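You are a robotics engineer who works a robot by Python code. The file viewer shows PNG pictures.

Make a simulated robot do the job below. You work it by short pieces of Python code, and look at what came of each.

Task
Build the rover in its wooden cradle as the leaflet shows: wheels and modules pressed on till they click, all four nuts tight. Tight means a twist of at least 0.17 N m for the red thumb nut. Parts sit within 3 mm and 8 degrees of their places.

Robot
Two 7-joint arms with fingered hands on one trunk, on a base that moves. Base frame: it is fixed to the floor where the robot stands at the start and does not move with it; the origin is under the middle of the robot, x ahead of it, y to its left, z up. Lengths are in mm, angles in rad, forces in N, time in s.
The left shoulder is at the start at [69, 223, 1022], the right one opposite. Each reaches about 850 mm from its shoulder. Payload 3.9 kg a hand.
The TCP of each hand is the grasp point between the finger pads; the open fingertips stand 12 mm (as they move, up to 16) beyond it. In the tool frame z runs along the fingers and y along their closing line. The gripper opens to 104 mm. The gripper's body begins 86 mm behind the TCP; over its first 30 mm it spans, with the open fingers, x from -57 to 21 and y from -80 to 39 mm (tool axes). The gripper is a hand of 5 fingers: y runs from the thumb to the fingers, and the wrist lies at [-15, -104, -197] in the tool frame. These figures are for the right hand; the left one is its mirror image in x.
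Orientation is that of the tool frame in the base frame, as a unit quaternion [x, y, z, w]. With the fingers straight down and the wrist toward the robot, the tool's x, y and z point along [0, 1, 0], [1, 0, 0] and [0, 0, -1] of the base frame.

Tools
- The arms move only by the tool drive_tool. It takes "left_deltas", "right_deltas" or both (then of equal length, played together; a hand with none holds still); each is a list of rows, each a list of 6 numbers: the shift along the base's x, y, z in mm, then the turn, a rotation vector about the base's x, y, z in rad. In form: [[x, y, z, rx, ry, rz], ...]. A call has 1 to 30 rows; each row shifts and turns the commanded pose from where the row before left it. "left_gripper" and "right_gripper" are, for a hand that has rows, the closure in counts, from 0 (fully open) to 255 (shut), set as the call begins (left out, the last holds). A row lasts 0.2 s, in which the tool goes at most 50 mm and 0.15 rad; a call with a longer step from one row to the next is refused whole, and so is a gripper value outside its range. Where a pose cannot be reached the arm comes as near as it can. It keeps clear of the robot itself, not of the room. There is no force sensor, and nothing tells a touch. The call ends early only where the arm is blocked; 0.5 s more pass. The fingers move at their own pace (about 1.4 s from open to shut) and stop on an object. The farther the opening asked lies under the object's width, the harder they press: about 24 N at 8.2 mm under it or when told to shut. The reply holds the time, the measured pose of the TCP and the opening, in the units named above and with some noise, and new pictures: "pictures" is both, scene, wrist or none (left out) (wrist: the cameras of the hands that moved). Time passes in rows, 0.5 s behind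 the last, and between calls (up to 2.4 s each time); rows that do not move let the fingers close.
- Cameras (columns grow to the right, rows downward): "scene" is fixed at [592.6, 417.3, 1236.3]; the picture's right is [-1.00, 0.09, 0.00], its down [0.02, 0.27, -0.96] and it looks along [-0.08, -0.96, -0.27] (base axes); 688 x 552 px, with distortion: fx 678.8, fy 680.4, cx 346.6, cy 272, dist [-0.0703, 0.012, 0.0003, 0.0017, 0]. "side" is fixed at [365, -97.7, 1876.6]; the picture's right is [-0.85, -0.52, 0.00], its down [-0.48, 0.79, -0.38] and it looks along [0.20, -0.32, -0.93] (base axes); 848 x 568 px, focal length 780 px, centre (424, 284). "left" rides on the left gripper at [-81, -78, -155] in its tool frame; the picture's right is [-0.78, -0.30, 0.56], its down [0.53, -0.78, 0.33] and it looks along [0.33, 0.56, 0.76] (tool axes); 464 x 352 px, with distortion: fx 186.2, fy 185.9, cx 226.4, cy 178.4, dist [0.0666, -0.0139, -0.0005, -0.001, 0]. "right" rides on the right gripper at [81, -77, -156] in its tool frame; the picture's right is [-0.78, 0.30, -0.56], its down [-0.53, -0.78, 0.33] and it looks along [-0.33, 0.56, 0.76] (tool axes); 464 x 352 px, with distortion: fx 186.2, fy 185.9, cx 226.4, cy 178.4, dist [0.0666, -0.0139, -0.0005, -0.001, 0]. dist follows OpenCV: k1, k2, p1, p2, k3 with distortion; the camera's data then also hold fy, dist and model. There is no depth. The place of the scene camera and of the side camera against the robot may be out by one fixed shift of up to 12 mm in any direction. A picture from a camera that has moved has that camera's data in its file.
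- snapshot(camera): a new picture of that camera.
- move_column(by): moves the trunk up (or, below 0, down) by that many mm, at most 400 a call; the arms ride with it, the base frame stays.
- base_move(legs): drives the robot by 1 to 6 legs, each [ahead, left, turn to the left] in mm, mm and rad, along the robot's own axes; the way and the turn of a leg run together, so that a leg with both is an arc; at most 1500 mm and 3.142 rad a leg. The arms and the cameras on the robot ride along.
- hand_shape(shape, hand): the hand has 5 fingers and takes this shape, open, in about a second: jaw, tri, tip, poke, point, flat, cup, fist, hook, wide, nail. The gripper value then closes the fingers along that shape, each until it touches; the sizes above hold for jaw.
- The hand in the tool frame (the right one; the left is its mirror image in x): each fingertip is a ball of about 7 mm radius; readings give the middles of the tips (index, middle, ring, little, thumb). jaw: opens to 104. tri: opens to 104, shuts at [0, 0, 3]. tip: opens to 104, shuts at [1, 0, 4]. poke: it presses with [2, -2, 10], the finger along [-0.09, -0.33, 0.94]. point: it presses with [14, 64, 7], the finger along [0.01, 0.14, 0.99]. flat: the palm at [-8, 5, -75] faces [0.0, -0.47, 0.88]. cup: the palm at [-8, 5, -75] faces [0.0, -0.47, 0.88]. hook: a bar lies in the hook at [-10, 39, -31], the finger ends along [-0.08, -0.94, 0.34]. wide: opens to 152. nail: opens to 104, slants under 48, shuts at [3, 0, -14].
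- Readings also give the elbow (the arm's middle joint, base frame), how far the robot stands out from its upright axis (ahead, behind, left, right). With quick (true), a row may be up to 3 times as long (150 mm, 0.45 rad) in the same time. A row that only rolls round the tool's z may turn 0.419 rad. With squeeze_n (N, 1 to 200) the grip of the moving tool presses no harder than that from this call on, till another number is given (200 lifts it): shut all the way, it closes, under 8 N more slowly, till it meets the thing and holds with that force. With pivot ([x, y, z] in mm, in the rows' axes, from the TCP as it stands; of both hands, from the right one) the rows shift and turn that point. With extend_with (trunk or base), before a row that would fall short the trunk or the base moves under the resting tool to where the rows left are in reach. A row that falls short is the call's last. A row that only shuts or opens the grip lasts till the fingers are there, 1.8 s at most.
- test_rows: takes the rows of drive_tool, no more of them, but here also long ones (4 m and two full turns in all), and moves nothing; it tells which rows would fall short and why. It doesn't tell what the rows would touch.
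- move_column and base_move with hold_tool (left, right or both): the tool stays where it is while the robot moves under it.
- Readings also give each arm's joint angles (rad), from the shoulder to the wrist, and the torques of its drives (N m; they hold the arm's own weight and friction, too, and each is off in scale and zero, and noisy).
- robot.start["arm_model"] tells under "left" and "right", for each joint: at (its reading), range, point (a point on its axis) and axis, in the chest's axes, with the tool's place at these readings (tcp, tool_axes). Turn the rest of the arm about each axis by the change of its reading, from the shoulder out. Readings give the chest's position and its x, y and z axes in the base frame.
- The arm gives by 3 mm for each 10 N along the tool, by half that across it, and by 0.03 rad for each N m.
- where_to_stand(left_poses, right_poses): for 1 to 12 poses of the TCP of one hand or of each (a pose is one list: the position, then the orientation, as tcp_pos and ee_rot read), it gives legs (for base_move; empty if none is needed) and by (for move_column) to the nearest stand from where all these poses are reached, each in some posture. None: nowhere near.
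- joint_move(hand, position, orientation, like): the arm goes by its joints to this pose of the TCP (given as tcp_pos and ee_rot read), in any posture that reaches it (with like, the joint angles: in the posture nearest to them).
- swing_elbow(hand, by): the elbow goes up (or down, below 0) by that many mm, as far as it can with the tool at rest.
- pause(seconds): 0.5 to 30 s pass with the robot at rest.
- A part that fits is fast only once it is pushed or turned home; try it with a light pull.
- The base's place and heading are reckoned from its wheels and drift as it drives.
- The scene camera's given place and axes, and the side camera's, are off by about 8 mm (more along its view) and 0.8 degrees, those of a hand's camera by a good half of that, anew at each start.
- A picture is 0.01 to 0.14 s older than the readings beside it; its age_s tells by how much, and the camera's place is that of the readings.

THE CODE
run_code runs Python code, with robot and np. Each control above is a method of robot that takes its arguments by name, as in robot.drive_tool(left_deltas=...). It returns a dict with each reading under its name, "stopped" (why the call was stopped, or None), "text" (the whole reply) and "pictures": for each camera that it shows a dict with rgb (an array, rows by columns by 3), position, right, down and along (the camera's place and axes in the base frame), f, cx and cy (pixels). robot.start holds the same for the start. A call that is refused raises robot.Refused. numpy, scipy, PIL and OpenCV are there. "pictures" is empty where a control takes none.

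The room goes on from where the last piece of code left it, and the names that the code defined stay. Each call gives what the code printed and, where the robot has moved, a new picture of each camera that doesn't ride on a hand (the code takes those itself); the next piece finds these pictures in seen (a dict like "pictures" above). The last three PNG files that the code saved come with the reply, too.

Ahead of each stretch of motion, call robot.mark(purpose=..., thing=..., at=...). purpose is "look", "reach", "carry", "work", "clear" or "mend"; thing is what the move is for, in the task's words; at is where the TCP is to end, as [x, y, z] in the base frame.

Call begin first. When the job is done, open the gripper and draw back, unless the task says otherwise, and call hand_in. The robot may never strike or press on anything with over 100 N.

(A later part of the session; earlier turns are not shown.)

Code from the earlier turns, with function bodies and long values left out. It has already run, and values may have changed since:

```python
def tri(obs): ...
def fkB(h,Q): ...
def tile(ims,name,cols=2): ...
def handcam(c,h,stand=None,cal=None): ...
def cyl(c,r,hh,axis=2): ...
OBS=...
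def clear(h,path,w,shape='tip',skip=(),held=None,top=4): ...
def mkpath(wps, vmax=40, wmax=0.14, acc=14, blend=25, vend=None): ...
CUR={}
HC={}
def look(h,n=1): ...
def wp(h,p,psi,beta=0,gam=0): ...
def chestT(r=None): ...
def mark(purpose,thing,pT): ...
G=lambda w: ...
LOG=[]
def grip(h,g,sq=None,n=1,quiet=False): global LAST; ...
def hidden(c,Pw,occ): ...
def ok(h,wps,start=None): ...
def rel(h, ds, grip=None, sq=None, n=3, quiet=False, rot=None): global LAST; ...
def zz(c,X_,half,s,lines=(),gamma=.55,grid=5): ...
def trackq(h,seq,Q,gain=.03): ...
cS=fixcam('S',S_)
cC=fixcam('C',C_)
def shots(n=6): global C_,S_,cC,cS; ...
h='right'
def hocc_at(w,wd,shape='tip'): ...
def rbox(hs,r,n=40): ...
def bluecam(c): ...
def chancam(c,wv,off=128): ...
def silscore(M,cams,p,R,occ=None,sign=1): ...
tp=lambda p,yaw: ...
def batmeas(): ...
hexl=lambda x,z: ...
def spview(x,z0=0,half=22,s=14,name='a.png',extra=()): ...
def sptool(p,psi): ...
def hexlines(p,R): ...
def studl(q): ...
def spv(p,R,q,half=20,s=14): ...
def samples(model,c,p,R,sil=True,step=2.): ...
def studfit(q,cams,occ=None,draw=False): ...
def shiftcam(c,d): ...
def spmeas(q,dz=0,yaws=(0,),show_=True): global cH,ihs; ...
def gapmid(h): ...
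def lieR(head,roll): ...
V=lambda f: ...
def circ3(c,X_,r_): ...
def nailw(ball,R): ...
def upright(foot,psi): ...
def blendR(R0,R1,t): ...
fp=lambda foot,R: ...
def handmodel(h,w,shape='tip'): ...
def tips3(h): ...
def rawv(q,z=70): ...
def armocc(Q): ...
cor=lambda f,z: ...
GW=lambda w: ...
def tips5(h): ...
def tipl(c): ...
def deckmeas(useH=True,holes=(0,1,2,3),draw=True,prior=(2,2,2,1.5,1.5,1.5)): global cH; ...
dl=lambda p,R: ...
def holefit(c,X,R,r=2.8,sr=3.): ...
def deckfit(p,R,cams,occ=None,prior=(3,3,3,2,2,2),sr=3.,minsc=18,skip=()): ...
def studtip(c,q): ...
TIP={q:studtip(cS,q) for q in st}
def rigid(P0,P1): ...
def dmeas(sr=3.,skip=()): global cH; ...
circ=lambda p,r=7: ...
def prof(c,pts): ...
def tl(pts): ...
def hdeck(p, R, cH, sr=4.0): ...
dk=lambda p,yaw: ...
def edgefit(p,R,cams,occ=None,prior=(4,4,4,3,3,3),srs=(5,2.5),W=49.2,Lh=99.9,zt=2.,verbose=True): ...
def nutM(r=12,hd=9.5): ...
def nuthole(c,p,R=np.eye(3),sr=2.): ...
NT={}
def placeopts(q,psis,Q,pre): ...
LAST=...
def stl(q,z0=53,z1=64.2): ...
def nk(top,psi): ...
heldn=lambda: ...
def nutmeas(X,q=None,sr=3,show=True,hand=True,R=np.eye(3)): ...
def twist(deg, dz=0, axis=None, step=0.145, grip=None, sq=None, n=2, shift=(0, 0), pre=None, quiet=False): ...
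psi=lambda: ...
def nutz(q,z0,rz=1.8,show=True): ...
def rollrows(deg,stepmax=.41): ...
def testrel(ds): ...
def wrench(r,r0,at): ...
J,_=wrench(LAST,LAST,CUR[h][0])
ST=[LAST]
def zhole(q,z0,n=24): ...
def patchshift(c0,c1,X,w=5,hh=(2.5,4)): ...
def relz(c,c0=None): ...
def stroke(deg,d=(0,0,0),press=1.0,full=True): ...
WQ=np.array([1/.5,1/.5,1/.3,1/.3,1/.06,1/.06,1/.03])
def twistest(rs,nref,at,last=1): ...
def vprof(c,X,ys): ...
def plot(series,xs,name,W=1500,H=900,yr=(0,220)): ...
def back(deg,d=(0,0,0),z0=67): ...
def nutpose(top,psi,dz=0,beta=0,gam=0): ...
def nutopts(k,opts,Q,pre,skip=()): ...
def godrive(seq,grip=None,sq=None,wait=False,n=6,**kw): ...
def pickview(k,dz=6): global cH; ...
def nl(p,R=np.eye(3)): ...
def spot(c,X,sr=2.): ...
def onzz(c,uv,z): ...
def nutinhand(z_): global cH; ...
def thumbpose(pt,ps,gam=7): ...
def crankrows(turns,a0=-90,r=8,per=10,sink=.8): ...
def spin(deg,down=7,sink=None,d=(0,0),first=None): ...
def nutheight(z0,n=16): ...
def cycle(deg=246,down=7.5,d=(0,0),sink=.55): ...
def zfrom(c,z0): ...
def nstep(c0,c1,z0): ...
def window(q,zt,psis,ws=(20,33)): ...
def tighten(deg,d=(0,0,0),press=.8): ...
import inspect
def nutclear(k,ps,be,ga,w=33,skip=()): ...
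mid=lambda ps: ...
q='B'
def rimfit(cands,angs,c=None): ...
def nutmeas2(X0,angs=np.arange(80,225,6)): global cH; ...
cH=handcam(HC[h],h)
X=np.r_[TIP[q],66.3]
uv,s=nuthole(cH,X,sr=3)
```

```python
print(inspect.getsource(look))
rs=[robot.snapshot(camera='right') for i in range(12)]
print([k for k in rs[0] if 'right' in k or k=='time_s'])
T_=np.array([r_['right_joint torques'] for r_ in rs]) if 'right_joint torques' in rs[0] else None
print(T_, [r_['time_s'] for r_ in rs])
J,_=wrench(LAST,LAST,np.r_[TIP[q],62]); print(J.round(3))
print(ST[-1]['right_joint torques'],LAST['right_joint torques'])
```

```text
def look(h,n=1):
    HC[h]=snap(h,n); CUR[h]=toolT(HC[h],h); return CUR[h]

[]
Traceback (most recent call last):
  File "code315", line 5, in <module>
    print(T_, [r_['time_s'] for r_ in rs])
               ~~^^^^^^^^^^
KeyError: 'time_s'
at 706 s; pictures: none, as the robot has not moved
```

```python
for hh,cm,cu,r_ in LOG[-16:]: print(r_['time_s'],np.array(r_['right_joint angles']).round(2),r_['right_joint torques'])
J,_=wrench(LAST,LAST,np.r_[TIP[q],62]); print(J.round(3))
print(ST[-1]['right_joint torques'],LAST['right_joint torques'])
```

```text
648.8 [ 2.08  0.03 -1.87  1.93  1.25 -1.38  1.97] [12.32, 3.54, 5.3, -1.97, -0.62, -0.32, -0.07]
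651.4 [ 1.69 -0.08 -1.56  1.04  2.21 -1.83 -1.88] [15.64, 1.22, 5.22, 0.48, 0.36, -0.18, -0.04]
657.4 [ 1.68 -0.08 -1.55  1.04  2.2  -1.83 -1.88] [15.02, 0.52, 5.04, 0.43, 0.37, -0.17, -0.02]
663.5 [ 1.68 -0.08 -1.53  1.03  2.19 -1.84 -1.88] [15.3, 0.79, 5.02, 0.79, 0.38, -0.15, -0.02]
669.7 [ 1.68 -0.08 -1.54  1.04  2.2  -1.84 -1.88] [15.43, 1.16, 5.05, 0.59, 0.38, -0.23, -0.02]
675.7 [ 1.69 -0.08 -1.56  1.04  2.21 -1.83 -1.88] [15.4, 0.5, 5.11, -0.03, 0.37, -0.18, -0.03]
681.8 [ 1.67 -0.08 -1.54  1.04  2.19 -1.83 -1.88] [15.47, 0.41, 4.97, 0.09, 0.38, -0.27, -0.02]
688.0 [ 1.68 -0.08 -1.55  1.05  2.19 -1.83 -1.88] [15.53, 1.22, 5.05, 0.54, 0.37, -0.16, -0.01]
691.4 [ 1.83 -0.2  -1.7   1.47  1.5  -2.02  2.71] [12.8, 2.69, 5.32, -0.66, -0.35, -0.61, -0.11]
694.6 [ 1.57  0.13 -1.4   1.32  2.07 -1.52 -1.27] [14.58, -0.04, 5.81, 0.86, 0.4, 0.18, -0.06]
695.4 [ 1.55  0.13 -1.4   1.32  2.05 -1.51 -1.29] [14.28, 0.77, 5.83, 1.69, 0.38, 0.18, -0.06]
696.8 [ 1.55  0.13 -1.4   1.32  2.05 -1.51 -1.28] [14.44, 1.22, 5.78, 1.17, 0.1, 0.04, -0.15]
698.5 [ 1.69  0.38 -1.6   1.87  1.48 -0.9   0.19] [13.53, 2.5, 6.11, -0.67, -0.35, 0.05, -0.08]
701.6 [ 1.55  0.13 -1.4   1.33  2.05 -1.49 -1.25] [15.34, 0.7, 5.77, 1.75, 0.39, 0.21, -0.02]
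703.2 [ 1.55  0.13 -1.4   1.33  2.05 -1.49 -1.25] [13.89, 0.43, 5.42, 1.95, 0.52, -0.28, -0.06]
704.9 [ 1.68  0.38 -1.6   1.86  1.46 -0.92  0.23] [12.84, 2.09, 6.11, -1.44, -0.43, 0.12, 0.0]
[[ 0.2   0.    0.37  0.01 -1.    0.  ]
 [ 0.3  -0.36  0.01  0.03 -0.   -1.  ]
 [ 0.06  0.2   0.41  0.93 -0.36  0.03]
 [-0.41  0.05 -0.01 -0.02  0.03  1.  ]
 [-0.2   0.01 -0.    0.07  1.   -0.03]
 [-0.    0.2   0.1   0.99 -0.07  0.14]
 [-0.04  0.02  0.01  0.15  0.57 -0.81]]
[12.84, 2.09, 6.11, -1.44, -0.43, 0.12, 0.0] [13.56, 0.47, 6.35, 0.42, -0.19, 0.55, -0.06]
at 706 s; pictures: none, as the robot has not moved
```

```python
LR=[(cm,cu,r_) for hh,cm,cu,r_ in LOG if hh==h and 'right_joint torques' in r_]
print(len(LR))
def gfeat(r_):
    qq=np.array(r_[h+'_joint angles']); cp,cR=chestT(r_); pp,RR,ps,axs=fkB(h,qq[None]); A_=axs[0]@cR.T; P_=ps[0]@cR.T+cp; T_=cR@pp[0]+cp; R_=cR@RR[0]; z=np.array([0,0,1.])
    F=[]
    for j in range(7):
        f=[A_[j]@np.cross((T_-P_[j])/1000,z)]+[A_[j]@np.cross(R_[:,k],z)*.1 for k in range(3)]
        f+=[A_[j]@np.cross((P_[k]-P_[j])/1000,z) for k in range(j+1,7)]+[A_[j]@np.cross(A_[k],z)*.1 for k in range(j+1,7)]+[1.]
        F.append(np.array(f))
    return F
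FE=[gfeat(r_) for _,_,r_ in LR]; TQ=np.array([r_[h+'_joint torques'] for _,_,r_ in LR]); QQ=np.array([r_[h+'_joint angles'] for _,_,r_ in LR]); TT=np.array([r_['time_s'] for _,_,r_ in LR])
dq=np.vstack([np.zeros(7),np.diff(QQ,axis=0)]); sg=np.tanh(dq/.05)
CO=[];RES=np.zeros_like(TQ)
for j in range(7):
    A_=np.c_[np.array([f[j] for f in FE]),sg[:,j]]; w=np.ones(len(A_))
    for it in range(15):
        co=np.linalg.lstsq(np.vstack([A_*w[:,None],np.eye(A_.shape[1])*.003]),np.r_[TQ[:,j]*w,np.zeros(A_.shape[1])],rcond=None)[0]; e=TQ[:,j]-A_@co; s=1.48*np.median(np.abs(e)); w=1/np.sqrt(1+(e/(1.5*s))**2)
    CO.append(co); RES[:,j]=e; print(j+1,'fric %.3f'%co[-1],'sigma %.3f'%s)
for i in range(len(LR)):
    if TT[i]>520:
        ft=np.array(LR[i][2]['right_fingertips']); print(TT[i],RES[i].round(2),'sg',sg[i].round(0),ft[4,0],LR[i][2]['right_width'])
```

```text
233
1 fric 0.002 sigma 0.465
2 fric 0.007 sigma 0.556
3 fric -0.056 sigma 0.212
4 fric -0.036 sigma 0.429
5 fric -0.018 sigma 0.081
6 fric 0.002 sigma 0.097
7 fric -0.010 sigma 0.052
521.6 [ 0.29  0.09 -0.04 -0.05 -0.04  0.27 -0.  ] sg [ 1.  1. -1.  1. -1.  1.  1.] -0.7 15.1
524.5 [ 0.15 -0.69 -0.18 -0.21 -0.06 -0.07  0.03] sg [-1. -1.  1. -1.  1. -1. -1.] -0.1 33.5
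526.0 [-0.19 -0.75  0.11  0.6   0.27 -0.17  0.06] sg [ 0. -0. -0. -0. -0.  0.  0.] 1.1 14.2
528.0 [-0.39 -0.88 -0.39  1.23  0.19  0.09  0.09] sg [ 1.  1. -1.  1. -1.  1.  1.] -0.5 12.8
530.7 [-0.68 -0.52 -0.14 -0.32 -0.02 -0.07  0.03] sg [-1. -1.  1. -1.  1. -1. -1.] 0.0 34.6
532.3 [-0.06 -0.02  0.22 -0.17  0.14  0.04 -0.06] sg [ 0.  0. -0.  0.  0.  0.  0.] 0.0 16.7
534.1 [ 0.62  0.71  0.11 -0.03 -0.14  0.11  0.03] sg [ 1.  1. -1.  1. -1.  1.  1.] -0.9 14.8
536.9 [-0.07 -0.46 -0.14  0.18 -0.04 -0.05  0.03] sg [-1. -1.  1. -1.  1. -1. -1.] -1.2 33.3
538.2 [-0.26  0.06  0.04 -0.13  0.08  0.03 -0.06] sg [ 0. -0. -0. -0. -0.  0.  0.] -0.3 18.7
540.2 [ 1.2   1.23  0.49 -1.51 -0.44  0.42  0.01] sg [ 1.  1. -1.  1. -1.  1.  1.] -2.1 15.1
542.9 [ 0.08 -0.52 -0.03  0.33  0.1   0.04  0.05] sg [-1. -1.  1. -1.  1. -1. -1.] -0.6 33.9
544.3 [-0.33 -0.32  0.12 -0.32 -0.01 -0.02 -0.02] sg [ 0. -0.  0.  0.  0.  0.  0.] 0.5 13.8
546.1 [ 1.04  0.01  0.85 -0.99 -0.11  0.93  0.19] sg [ 1.  1. -1.  1. -1.  1.  1.] -6.3 12.3
550.7 [ 0.03 -0.28 -0.01 -0.19 -0.05  0.04  0.04] sg [ 1.  1. -1. -1. -1.  1.  1.] -0.4 38.7
551.7 [ 0.21  0.17 -0.1   0.51 -0.04  0.06  0.02] sg [-1. -0. -0. -0. -0.  0.  0.] -0.4 38.7
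556.1 [-0.08 -0.47  0.04 -0.33 -0.02  0.05 -0.02] sg [ 1. -1.  1.  1. -1. -1.  1.] 0.3 16.7
557.2 [ 0.26  0.18 -0.03 -0.31  0.08  0.01 -0.04] sg [-0. -0. -0.  0. -0.  0.  0.] 0.3 16.7
557.9 [0.65 0.11 0.06 0.02 0.06 0.   0.01] sg [-0.  0. -0.  0. -0.  0.  0.] -0.1 16.1
561.2 [-0.05  0.4   0.12  0.22 -0.08 -0.07  0.04] sg [-1. -1.  1. -1. -1.  1. -0.] 0.5 103.7
566.1 [-2.85 -0.18 -2.89  1.08  0.4  -0.78 -0.35] sg [-0. -0.  0. -0. -0. -0.  0.] 3.9 93.4
571.8 [-0.26 -0.38 -0.11 -0.31 -0.01 -0.    0.04] sg [ 1.  1. -1.  1.  1. -1. -1.] 0.5 20.3
574.2 [-1.74 -0.13 -0.24  0.7   0.68  0.36 -0.15] sg [-1. -1.  1. -1.  1. -1.  1.] 0.3 10.8
577.7 [ 0.37 -0.51  0.02 -0.14 -0.05  0.07  0.03] sg [-1.  1.  1. -1.  1. -1. -1.] 0.7 8.8
583.9 [-0.4  -0.44 -0.07 -0.33 -0.05  0.05  0.03] sg [ 1. -0. -1.  0.  0.  1. -1.] 0.7 9.2
590.1 [-0.31 -0.37 -0.13 -0.14 -0.03  0.02  0.04] sg [-0.  0.  0. -0. -0. -0.  0.] -0.2 8.6
596.4 [ 0.45 -0.42 -0.12 -0.   -0.06  0.03  0.04] sg [-0. -0.  0.  0. -0. -0.  0.] 0.1 9.7
603.1 [-0.46 -0.37  0.05  0.17 -0.05  0.04  0.03] sg [-1.  0.  1. -0. -1. -0.  1.] -0.6 9.2
609.4 [ 0.29 -0.46 -0.12  0.37 -0.05  0.05  0.03] sg [ 1.  0. -1.  0.  1.  1. -0.] -0.4 9.1
615.6 [-0.29 -0.53 -0.04 -0.21 -0.04 -0.03  0.03] sg [-0.  0.  0. -0. -0. -0.  0.] 0.9 9.1
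617.5 [-1.76  0.45 -1.43  0.99 -0.14 -0.47  0.02] sg [ 1.  1. -1.  1. -1.  1.  1.] -1.3 10.3
618.8 [-1.18  0.32 -0.77  0.59 -0.1  -0.16 -0.04] sg [-0.  0. -0.  0. -0.  0.  0.] 0.2 33.9
620.4 [ 0.14  0.26  0.28 -0.33 -0.07  0.22 -0.07] sg [-0.  0. -0.  0. -0.  0. -0.] 0.7 16.6
622.3 [ 0.22  0.54 -0.1  -1.32 -0.28 -0.56  0.06] sg [ 1. -1. -0.  1. -1. -1.  1.] -3.2 13.9
625.6 [-0.74 -0.73 -0.56  0.81  0.04 -0.14  0.04] sg [-1.  1.  1. -1.  1.  1. -1.] -0.2 33.4
626.8 [ 0.43  0.46  0.41 -0.26 -0.13  0.36 -0.07] sg [ 0.  0. -0.  0. -0.  0.  0.] 1.1 14.6
628.6 [ 2.29  1.28  0.53 -2.49 -0.59 -0.9   0.11] sg [-0. -1.  1.  1. -1. -1.  1.] -6.5 10.8
635.4 [-0.37  0.32  0.03  0.25 -0.02  0.05 -0.02] sg [-1. -1.  1. -1.  1. -1. -1.] 0.3 35.2
636.1 [-0.04  0.24  0.09  0.23 -0.01  0.03  0.  ] sg [-0. -0. -0. -0. -0.  0. -0.] 0.3 35.2
643.2 [-0.14  0.47 -0.02 -0.01 -0.07  0.07 -0.  ] sg [ 1. -1. -1.  1. -1.  1.  1.] 0.4 17.2
643.8 [-0.2  -0.13  0.14 -0.46 -0.05  0.02 -0.  ] sg [-0. -0. -0. -0. -0.  0.  0.] 0.4 17.2
644.6 [-1.87 -0.86 -0.84  0.07  0.28  0.08 -0.  ] sg [-0. -0. -0.  0. -0.  0.  0.] 0.4 17.3
645.3 [-0.27  0.23  0.12 -0.12 -0.05  0.02  0.01] sg [-0.  0. -0.  0. -0.  0.  0.] 0.4 17.0
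645.9 [-0.14  0.45  0.13 -0.02 -0.08  0.05  0.03] sg [-0. -0. -0. -0. -0.  0.  0.] 0.4 17.0
648.8 [ 0.5   0.5   0.32 -0.14  0.04 -0.04 -0.02] sg [ 0.  0.  0.  0.  0.  0. -0.] 0.5 28.5
651.4 [ 0.42  0.18  0.02  0.28 -0.05  0.04  0.01] sg [-1. -1.  1. -1.  1. -1. -1.] -0.1 10.8
657.4 [-0.21 -0.49 -0.2   0.21 -0.06  0.05  0.04] sg [-0. -0.  0. -0. -0.  0.  0.] 0.4 10.5
663.5 [ 0.08 -0.23 -0.21  0.53 -0.05  0.07  0.04] sg [ 0. -0.  0. -0. -0. -0.  0.] 0.4 10.4
669.7 [ 0.21  0.15 -0.21  0.35 -0.04 -0.01  0.04] sg [-0.  0. -0.  0.  0.  0. -0.] 0.4 10.4
675.7 [ 0.18 -0.57 -0.16 -0.16 -0.05  0.04  0.03] sg [ 0.  0. -0.  0.  0.  0. -0.] 0.4 10.2
681.8 [ 0.26 -0.56 -0.27 -0.2  -0.05 -0.05  0.04] sg [-0.  0.  0.  0. -0. -0.  0.] 0.4 10.4
688.0 [ 0.34  0.23 -0.23  0.29 -0.05  0.06  0.05] sg [ 0. -0. -0.  0.  0.  0.  0.] 0.4 10.3
691.4 [ 0.09  0.49  0.28  0.09 -0.04 -0.02 -0.04] sg [ 1. -1. -1.  1. -1. -1.  1.] 0.3 8.0
694.6 [-0.36 -0.59 -0.04 -0.35 -0.01  0.03 -0.01] sg [-1.  1.  1. -1.  1.  1. -1.] -0.4 31.8
695.4 [-0.63  0.32 -0.08  0.34 -0.06  0.04 -0.  ] sg [-0.  0. -0.  0. -0.  0. -0.] -0.4 31.8
696.8 [-0.46  0.77 -0.12 -0.17 -0.33 -0.1  -0.09] sg [0. 0. 0. 0. 0. 0. 0.] 0.2 16.5
698.5 [ 0.46  1.58 -0.35 -0.74 -0.15 -0.51 -0.01] sg [ 1.  1. -1.  1. -1.  1.  1.] -5.9 12.8
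701.6 [ 0.45  0.25 -0.1   0.37 -0.03  0.06  0.03] sg [-1. -1.  1. -1.  1. -1. -1.] -0.2 33.3
703.2 [-1.   -0.03 -0.51  0.61  0.08 -0.44 -0.  ] sg [0. 0. 0. 0. 0. 0. 0.] 0.7 13.5
704.9 [-0.24  1.19 -0.34 -1.55 -0.22 -0.43  0.07] sg [ 1.  1. -1.  1. -1.  1.  1.] -6.7 12.3
at 706 s; pictures: none, as the robot has not moved
```

```python
SG=np.array([.35,.45,.15,.3,.05,.05,.025])
def wres(r_,at,Rt=None,mprior=.05):
    F=gfeat(r_); e=np.array(r_[h+'_joint torques'])-np.array([F[j]@CO[j][:-1] for j in range(7)]); J,_=wrench(r_,r_,at)
    A_=np.vstack([J/SG[:,None],np.eye(6)[3:5]/mprior]); b_=np.r_[e/SG,0,0]; x=np.linalg.lstsq(A_,b_,rcond=None)[0]; sd=np.sqrt(np.diag(np.linalg.inv(A_.T@A_)))
    return x,sd,((A_@x-b_)**2).sum()
for i in range(len(LR)):
    r_=LR[i][2]; ft=np.array(r_['right_fingertips']); p,R=LR[i][1]
    if TT[i]>515 and (r_['right_width']<20 and p[2]<70 and p[2]>60 or abs(ft[4,0])>2):
        at=p+R@[0,0,4] if r_['right_width']<50 else p+R@ft[4]
        x,sd,c2=wres(r_,at); print(TT[i],'Ftool',(R.T@x[:3]).round(1),'twist %.3f +- %.3f'%(-x[5],sd[5]),'chi2 %.1f'%c2,'x: idx %.1f mid %.1f th %.1f'%tuple(ft[[0,1,4],0]))
```

```text
515.5 Ftool [ 0.3  1.4 -1.1] twist -0.062 +- 0.041 chi2 0.4 x: idx 8.3 mid -9.5 th -0.1
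519.8 Ftool [-1.1 -0.6 -0.2] twist -0.033 +- 0.038 chi2 0.2 x: idx 8.5 mid -8.7 th 0.5
521.6 Ftool [-0.9  0.9  0.4] twist 0.025 +- 0.042 chi2 2.0 x: idx 9.9 mid -8.7 th -0.7
526.0 Ftool [ 0.   1.7 -0.3] twist 0.019 +- 0.038 chi2 1.9 x: idx 10.2 mid -8.7 th 1.1
528.0 Ftool [0.8 1.9 1.5] twist 0.051 +- 0.042 chi2 5.3 x: idx 9.9 mid -8.7 th -0.5
532.3 Ftool [-0.5  0.2 -0.3] twist -0.045 +- 0.037 chi2 1.7 x: idx 8.9 mid -8.9 th 0.0
534.1 Ftool [-0.6 -0.5 -0.6] twist 0.061 +- 0.042 chi2 2.4 x: idx 8.9 mid -10.2 th -0.9
538.2 Ftool [-0.3  0.2  0.2] twist -0.050 +- 0.037 chi2 1.4 x: idx 9.3 mid -8.5 th -0.3
540.2 Ftool [-2.8 -1.2 -1.4] twist 0.146 +- 0.042 chi2 0.6 x: idx 9.2 mid -10.9 th -2.1
544.3 Ftool [-0.  -0.1 -0.1] twist -0.029 +- 0.038 chi2 3.3 x: idx 8.4 mid -9.2 th 0.5
546.1 Ftool [-2.8  2.  -0.7] twist 0.336 +- 0.042 chi2 0.4 x: idx 8.5 mid -9.2 th -6.3
566.1 Ftool [-2.2 -3.9  5.6] twist -0.044 +- 0.038 chi2 3.1 x: idx 8.8 mid -8.3 th 3.9
620.4 Ftool [-0.9  0.6 -0.2] twist -0.058 +- 0.043 chi2 1.0 x: idx 7.9 mid -9.3 th 0.7
622.3 Ftool [-2.1  1.3 -0.1] twist 0.152 +- 0.040 chi2 2.4 x: idx 9.1 mid -9.9 th -3.2
626.8 Ftool [-1.3  1.  -0.2] twist -0.039 +- 0.043 chi2 2.3 x: idx 8.8 mid -9.4 th 1.1
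628.6 Ftool [-4.   1.4 -2.7] twist 0.274 +- 0.040 chi2 15.9 x: idx 10.2 mid -13.0 th -6.5
696.8 Ftool [-0.2 -1.4  0.6] twist -0.072 +- 0.039 chi2 3.1 x: idx 8.7 mid -8.3 th 0.2
698.5 Ftool [-1.3 -2.7 -0.7] twist 0.060 +- 0.042 chi2 2.0 x: idx 9.3 mid -9.4 th -5.9
703.2 Ftool [1.8 0.3 1. ] twist -0.086 +- 0.039 chi2 2.1 x: idx 9.3 mid -7.7 th 0.7
704.9 Ftool [-1.7 -1.6  0.1] twist 0.165 +- 0.042 chi2 10.3 x: idx 11.8 mid -10.5 th -6.7
at 706 s; pictures: none, as the robot has not moved
```

```python
def wrep(r_,cu=None):
    p,R=cu or CUR[h]; x,sd,c2=wres(r_,p+R@[0,0,4]); print('   model: Ftool',(R.T@x[:3]).round(1),'twist %.3f'%-x[5],'chi2 %.1f'%c2); return -x[5]
wrep(LAST)
r=rel(h,[(0,0,.3)]+rollrows(66,.41),n=1,quiet=True); print(psi()); wrep(LAST)
print(tighten(67)); wrep(ST[-1]); wrep(LAST)
```

```text
model: Ftool [ 0.3 -0.1 -0.2] twist -0.012 chi2 3.0
140.66989771153652
   model: Ftool [ 0.2  0.  -0.8] twist -0.104 chi2 4.8
t 712.0 psi 74.4 [-42.2  88.3  66.1] ez [0.17 0.15 0.35] tips [[9.3, 9.1, 3.0], [-16.1, 14.4, 4.1], [-3.8, -14.6, 2.4]] [-63.9 -69.2] tq [14.23, 2.22, 6.12, -2.34, -0.99, 0.23, 0.02] w 17.2 14.1
F [ 4.2 -1.  -0.8] cw twist 0.290
dif 0.4 psi 73.7
(np.float64(0.2897569756042211), np.float64(0.39999999999999947))
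   model: Ftool [-4.1  0.1  0.4] twist 0.291 chi2 8.2
   model: Ftool [ 0.2 -0.1 -0.4] twist 0.017 chi2 3.3
at 714 s; pictures: scene, side
```

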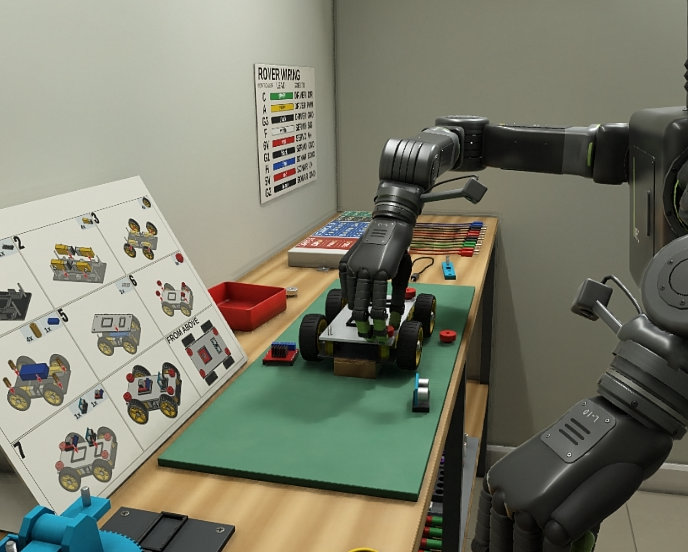

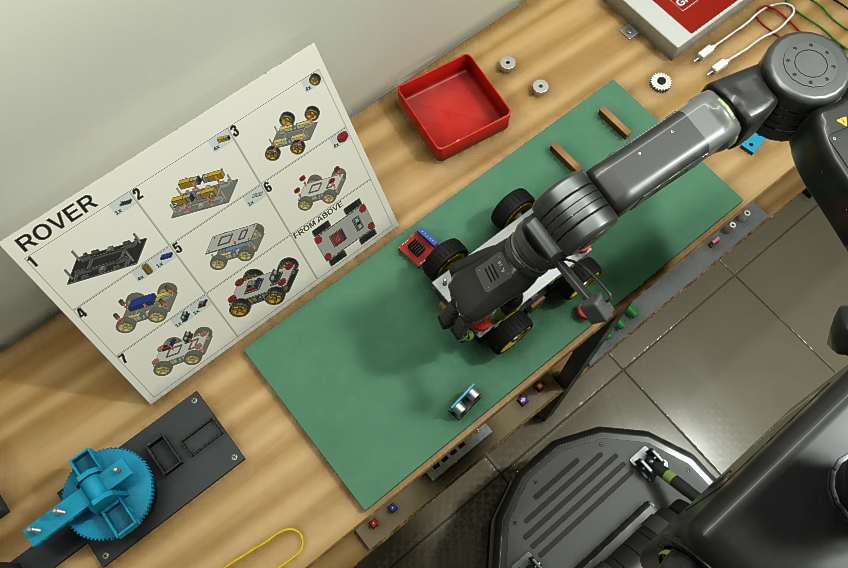

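```python
shots(8); Xn=nutmeas(NT['n3'],hand=False,show=False) if False else None
for ps in (90,100,110,115,120,125,130):
    print(ps,[(be,ga,nutclear('n3',ps,be,ga,34)[0][:3]) for be,ga in ((6,0),(10,0),(14,0),(10,-5),(14,-5))])
Q=np.array(LAST['right_joint angles']); pre=[CUR[h],(CUR[h][0]+[0,0,35],CUR[h][1])]
nutopts('n3',[(105,10),(110,12),(115,10),(120,10),(-80,0),(-90,0)],Q,pre)
```

```text
90 [(6, 0, (-2.4, 'Wnr', 'curl')), (10, 0, (1.0, 'Wnr', 'curl')), (14, 0, (3.1, 'Wnr', 'curl')), (10, -5, (1.5, 'Wnr', 'curl')), (14, -5, (4.9, 'Wnr', 'curl'))]
100 [(6, 0, (-1.5, 'Wnr', 'curl')), (10, 0, (1.9, 'Wnr', 'curl')), (14, 0, (4.8, 'Wnr', 'curl')), (10, -5, (2.5, 'Wnr', 'curl')), (14, -5, (6.0, 'Wnr', 'curl'))]
110 [(6, 0, (-0.6, 'Wnr', 'curl')), (10, 0, (2.6, 'Wnr', 'curl')), (14, 0, (5.8, 'Wnr', 'curl')), (10, -5, (4.0, 'Wnr', 'curl')), (14, -5, (7.3, 'Wnr', 'curl'))]
115 [(6, 0, (-0.0, 'Wnr', 'curl')), (10, 0, (3.1, 'Wnr', 'curl')), (14, 0, (6.2, 'Wnr', 'curl')), (10, -5, (5.0, 'Wnr', 'curl')), (14, -5, (8.0, 'Wnr', 'curl'))]
120 [(6, 0, (0.9, 'Wnr', 'curl')), (10, 0, (3.7, 'Wnr', 'curl')), (14, 0, (6.2, 'Wnr', 'fin')), (10, -5, (6.1, 'Wnr', 'curl')), (14, -5, (7.3, 'Wnr', 'tip'))]
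125 [(6, 0, (0.9, 'Wnr', 'fin')), (10, 0, (2.3, 'Wnr', 'fin')), (14, 0, (3.6, 'Wnr', 'fin')), (10, -5, (3.9, 'Wnr', 'fin')), (14, -5, (5.4, 'Wnr', 'fin'))]
130 [(6, 0, (-1.4, 'Wnr', 'fin')), (10, 0, (-0.1, 'Wnr', 'fin')), (14, 0, (1.1, 'Wnr', 'fin')), (10, -5, (1.6, 'Wnr', 'fin')), (14, -5, (3.0, 'Wnr', 'fin'))]
n3 (105, 10) marg 0.28 3 [(2.2, 'Wnr', 'curl', 0), (23.6, 'Mnrs', 'tip', 2)] [0, 37]
n3 (110, 12) marg 0.29 3 [(4.2, 'Wnr', 'curl', 0), (21.5, 'Mnrs', 'tip', 2)] [1, 48]
n3 (115, 10) marg 0.35 3 [(3.1, 'Wnr', 'curl', 0), (19.4, 'Mnrs', 'tip', 2)] [1, 58]
n3 (120, 10) marg 0.39 3 [(3.7, 'Wnr', 'curl', 0), (17.3, 'Mnrs', 'tip', 2)] [2, 59]
n3 (-80, 0) marg 0.01 6 [(2.4, 'Wnr', 'fin', 0), (16.5, 'Mnrs', 'fin', 0)] [0, 66]
n3 (-90, 0) marg 0.02 6 [(7.9, 'Wnr', 'fin', 0), (21.5, 'Mnrs', 'tip', 2)] [0, 59]
at 714 s; pictures: none, as the robot has not moved
```

```python
BE,GA=10,-3
p0=CUR[h]
seq=[p0,(p0[0]+[0,0,32],p0[1]),wp(h,(-85,0,108),100,5,-1),nutpose(NT['n3'],117,80,BE,GA),nutpose(NT['n3'],117,13,BE,GA)]
path=mkpath(seq); print(len(path),clear(h,path,35,'tri',skip=('mat','table'),top=4)); print(ok(h,path)); Qs,mg=trackq(h,seq,Q); print(mg.min(0).round(2))
for ps in (0,15,30,45,60):
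    top=np.r_[TIP['A'],82]; w=nutpose(top,ps,0,BE,GA); Q2,m2=trackq(h,[seq[-1],seq[-2],w],Qs[-1]); o=np.vstack([hocc_at(w,20,'tri'),armocc(Q2[-1])])
    print(ps,'marg',m2[-1].min().round(2),'sil',[int(100*(~hidden(c,top+nutM(),o)).mean()) for c in (cS,cC)],'hole',[not hidden(c,top[None],o)[0] for c in (cS,cC)],[clear(h,[nutpose(np.r_[TIP['A'],72],ps,0,BE,GA)],w_,'tri',skip=('studA','mat','table'),top=1)[0][:3] for w_ in (20,30)])
```

```text
11 [(4.8, 'Wnl', 'tip', 0), (7.0, 'Wnr', 'fin', 9), (8.0, 'n3', 'tip', 10), (9.3, 'nB', 'tip', 0)]
True
[1.26 0.78 0.98 0.35 1.02 0.8  2.2 ]
0 marg 0.39 sil [0, 72] hole [False, True] [(-1.5, 'Wfl', 'tip'), (-2.2, 'Wfl', 'tip')]
15 marg 0.48 sil [29, 77] hole [False, True] [(0.6, 'Wfl', 'tip'), (1.1, 'Wfl', 'tip')]
30 marg 0.56 sil [36, 75] hole [True, True] [(3.5, 'Wfl', 'tip'), (5.0, 'Wfl', 'tip')]
45 marg 0.62 sil [41, 63] hole [False, True] [(6.8, 'Wfl', 'tip'), (9.0, 'deck', 'tip')]
60 marg 0.67 sil [37, 50] hole [False, True] [(8.2, 'deck', 'tip'), (10.0, 'deck', 'tip')]
at 714 s; pictures: scene, side
```

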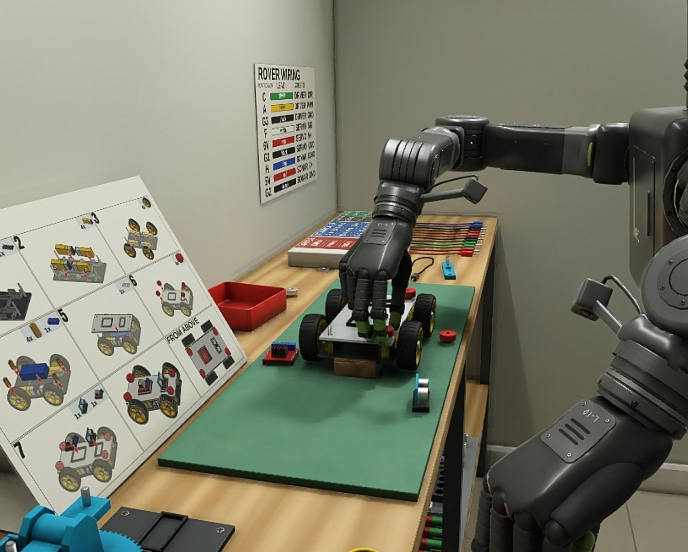

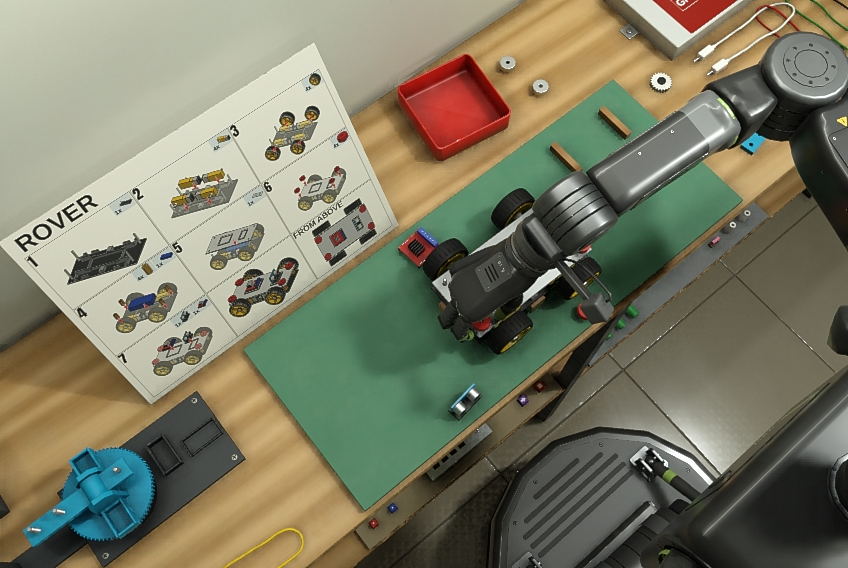

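```python
mark('reach','red thumb nut',seq[-1][0])
r=godrive(seq,grip=G(34),vmax=30,acc=11)
Xh=pickview('n3')
```

```text
right t 716.5 at [-106.5  -49.3   26.4] err [-0.63 -0.33 -1.08] [-0.04 -0.17  0.06] w 33.5 idx [ 8.8 24.4  4.5] th [ -1.6 -25.    3.5] q [ 1.52  0.79 -1.54  2.16  1.74 -1.02 -0.8 ]
hand cam puts nut at [ 0.3 -0.4  0. ] 13 tips [[8.8, 24.4, 4.5], [-8.6, 24.0, 4.1]] [-1.6, -25.0, 3.5]
at 717 s; pictures: scene, side, a.png
```

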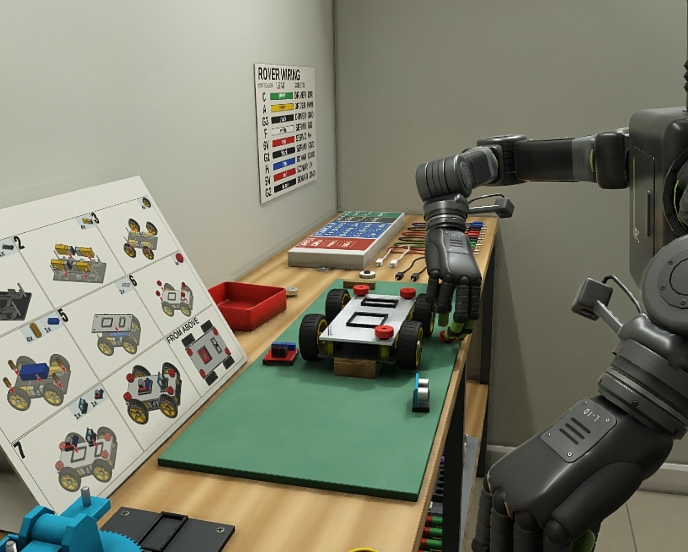

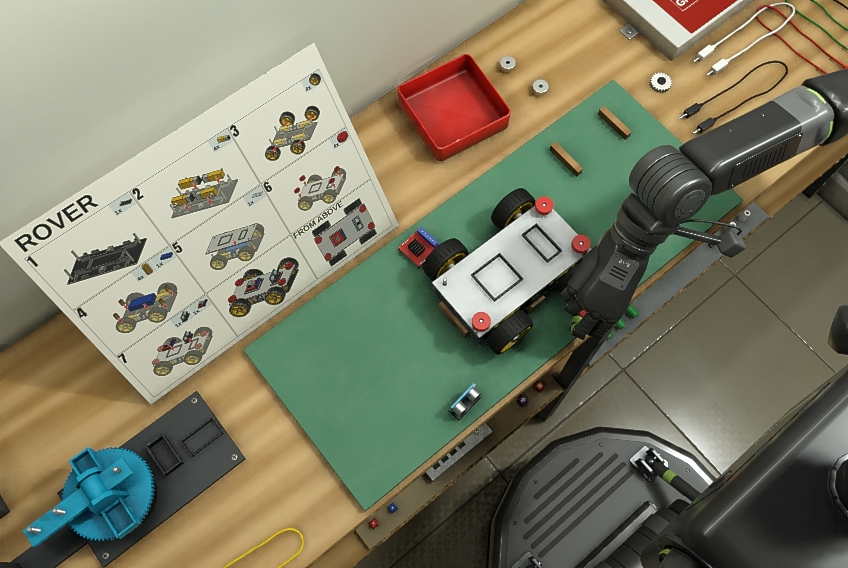

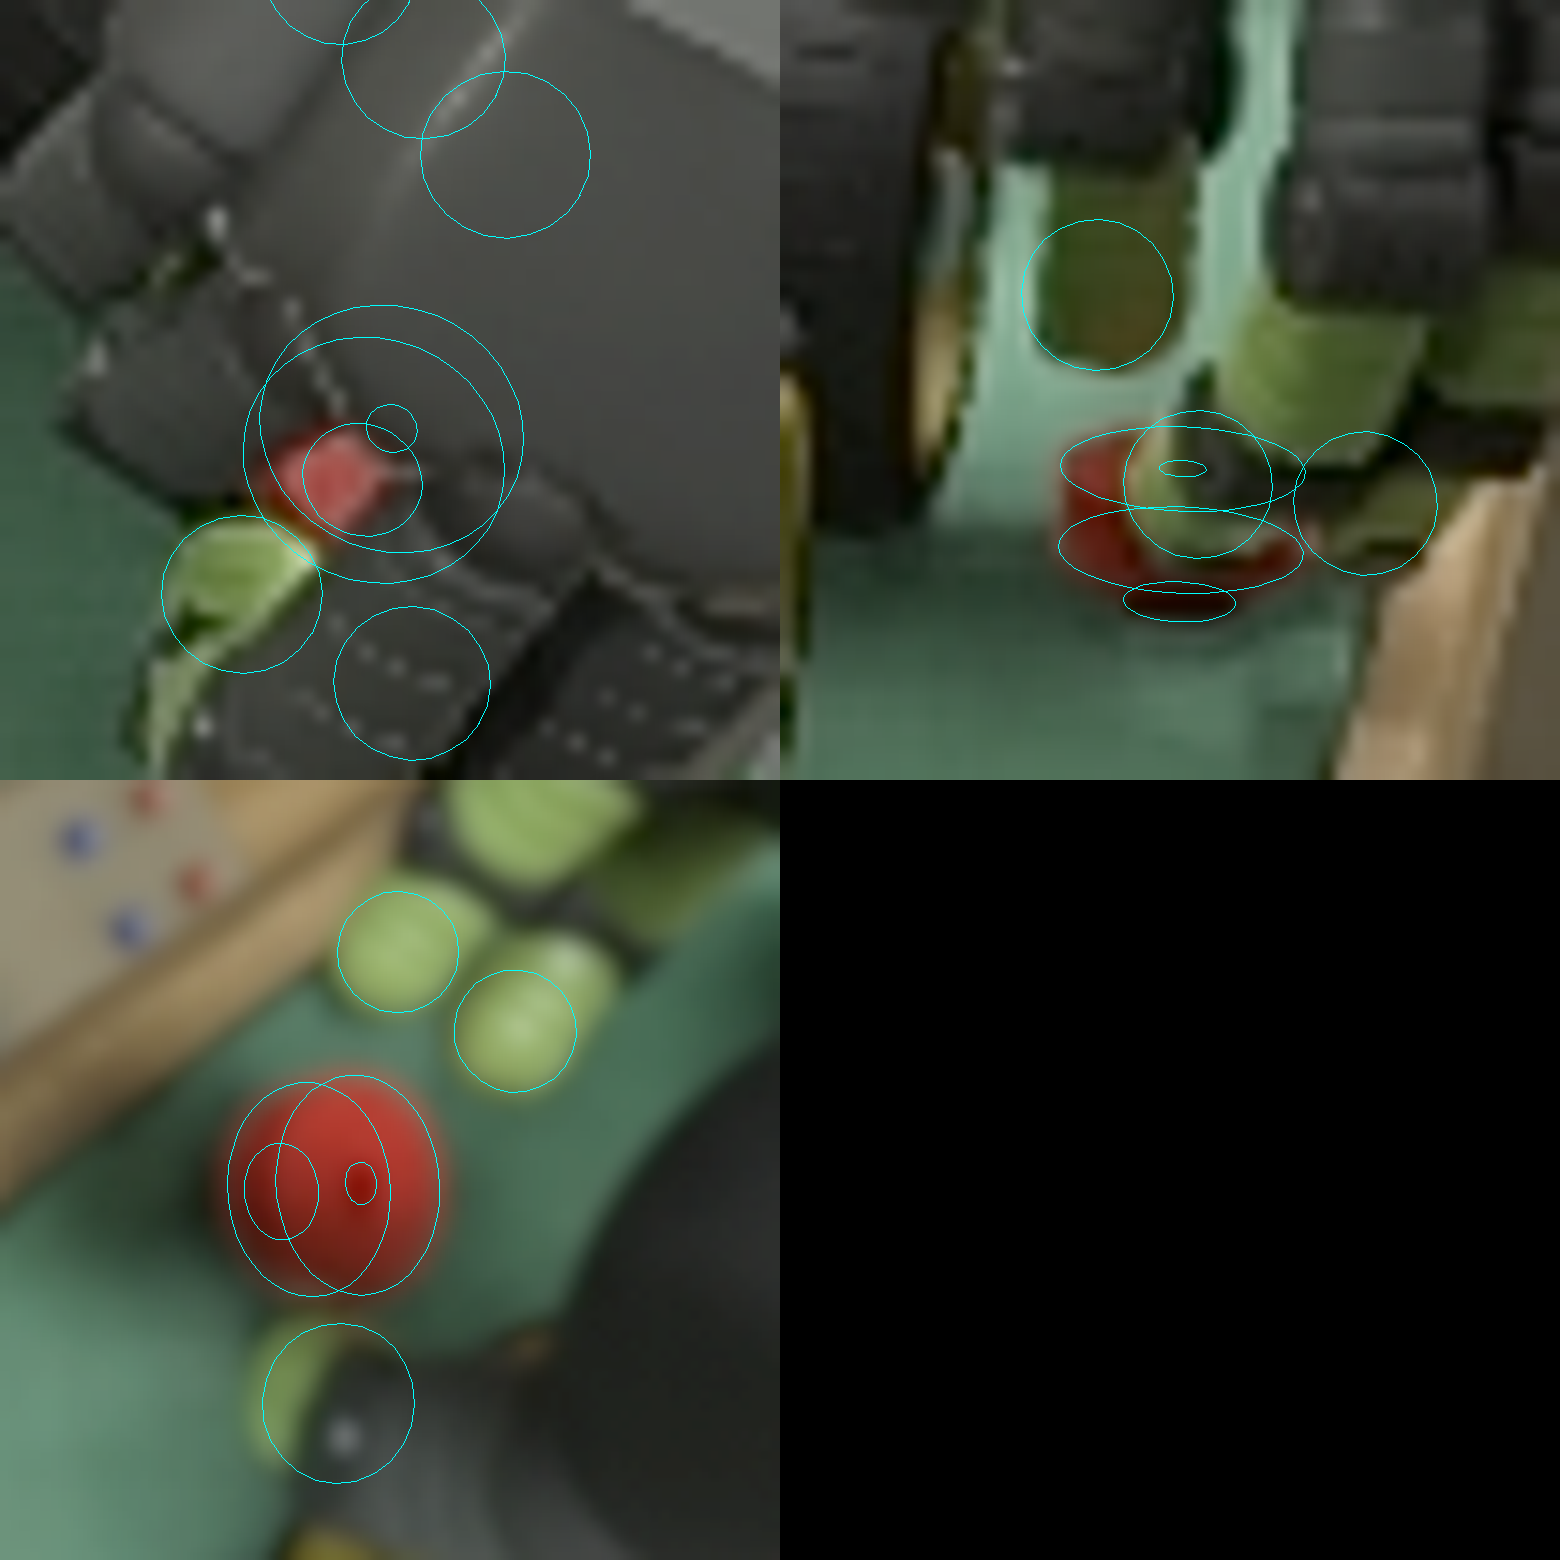

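```python
r=rel(h,[(.8,0,-6.8),(0,0,-4.7)])
r=grip(h,255,6,n=4)
print(LAST['right_fingertips'])
Xh=pickview('n3',dz=0); Rp=CUR[h][1].copy(); ihn=(Rp.T@(Xh-CUR[h][0]),0); print(ihn)
shots(12); print('A',onzz(cS,spot(cS,np.r_[TIP['A'],64.2])[0],64.2).round(2))
for qq in 'BCD':
    X=np.r_[TIP[qq],66.2]; print(qq,tri([(c,nuthole(c,X,sr=3)[0]) for c in (cS,cC)]))
```

```text
right t 717.2 at [-105.   -47.8   15.6] err [ 0.05  1.19 -0.38] [ 0.07 -0.16  0.09] w 33.5 idx [ 9.  22.5  4.2] th [ -1.6 -25.    3.5] q [ 1.5   0.79 -1.55  2.15  1.71 -1.   -0.81]
right t 718.4 at [-106.1  -46.5   17.2] err [-1.11  2.43  1.23] [ 0.26 -0.02  0.04] w 16.6 idx [ 8.7 13.9  5.4] th [ -0.1 -21.3   3.3] q [ 1.5   0.79 -1.54  2.15  1.72 -1.   -0.81]
[[8.7, 13.9, 5.4], [-9.0, 14.8, 4.0], [-24.8, -6.7, -54.6], [-35.9, -7.8, -61.9], [-0.1, -21.3, 3.3]]
hand cam puts nut at [-0.4 -0.   0. ] 7 tips [[8.7, 13.9, 5.4], [-9.0, 14.8, 4.0]] [-0.1, -21.3, 3.3]
(array([ 0.32, -1.93,  2.25]), 0)
A [36.67 88.62 64.2 ]
B (array([-35.78,  87.21,  65.54]), [[0.5, 0.5], [-0.7, -0.1]])
C (array([ 36.66, -90.2 ,  65.8 ]), [[0.1, 0.1], [-0.1, -0.0]])
D (array([-37.58, -90.6 ,  64.65]), [[-0.3, -0.3], [0.3, 0.1]])
at 718 s; pictures: scene, side, a.png
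```

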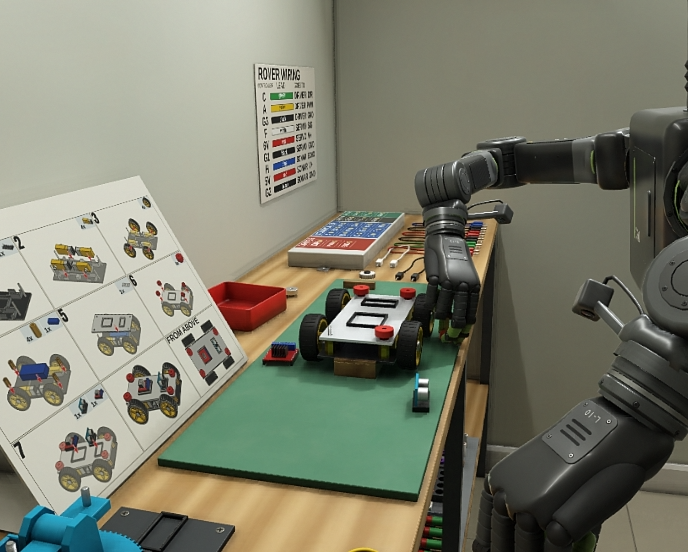

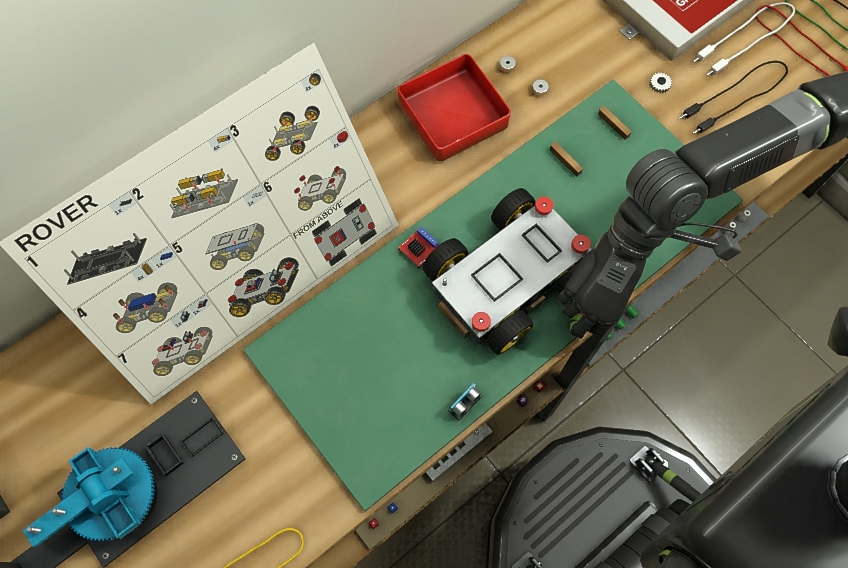

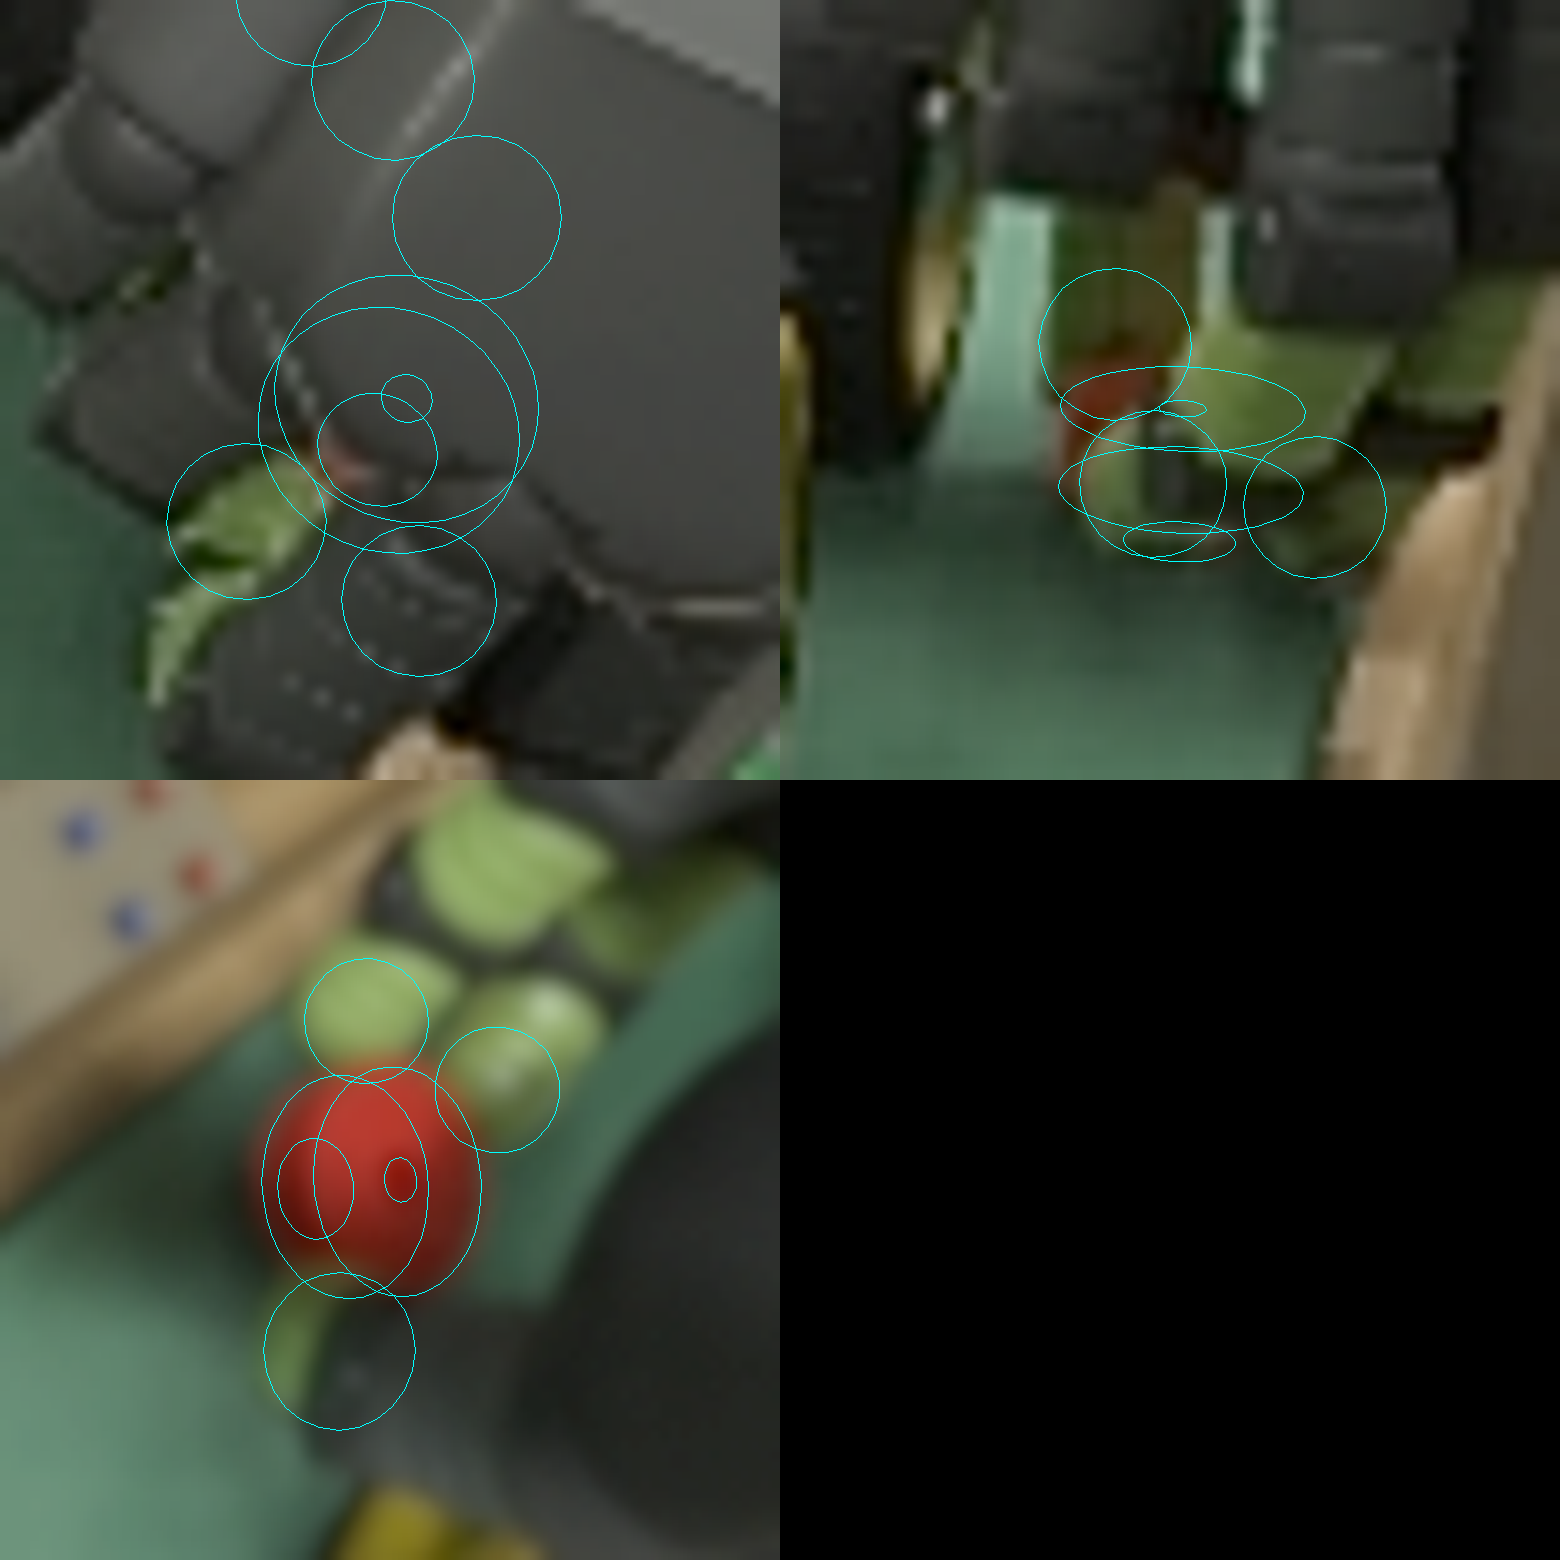

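```python
wrep(LAST)
r=rel(h,[(0,0,2.2),(0,0,0),(0,0,0)],grip=255,sq=8,n=4); wrep(LAST)
print(LAST['right_fingertips'])
Xh=pickview('n3',dz=0)
```

```text
model: Ftool [ 0.3 -2.5  3.7] twist -0.164 chi2 4.0
right t 719.4 at [-105.   -49.3   16. ] err [ 0.04 -0.37 -2.21] [-0.04 -0.14  0.03] w 14.0 idx [ 8.6 13.3  4.9] th [  0.7 -17.6   2.6] q [ 1.51  0.79 -1.54  2.15  1.72 -1.   -0.81]
   model: Ftool [ 0.1 -0.1  0.1] twist 0.002 chi2 3.6
[[8.6, 13.3, 4.9], [-9.1, 13.3, 3.6], [-25.1, -7.1, -63.0], [-35.9, -7.8, -68.6], [0.7, -17.6, 2.6]]
hand cam puts nut at [ 0.2 -3.   0. ] 6 tips [[8.6, 13.3, 4.9], [-9.1, 13.3, 3.6]] [0.7, -17.6, 2.6]
at 719 s; pictures: scene, side, a.png
```

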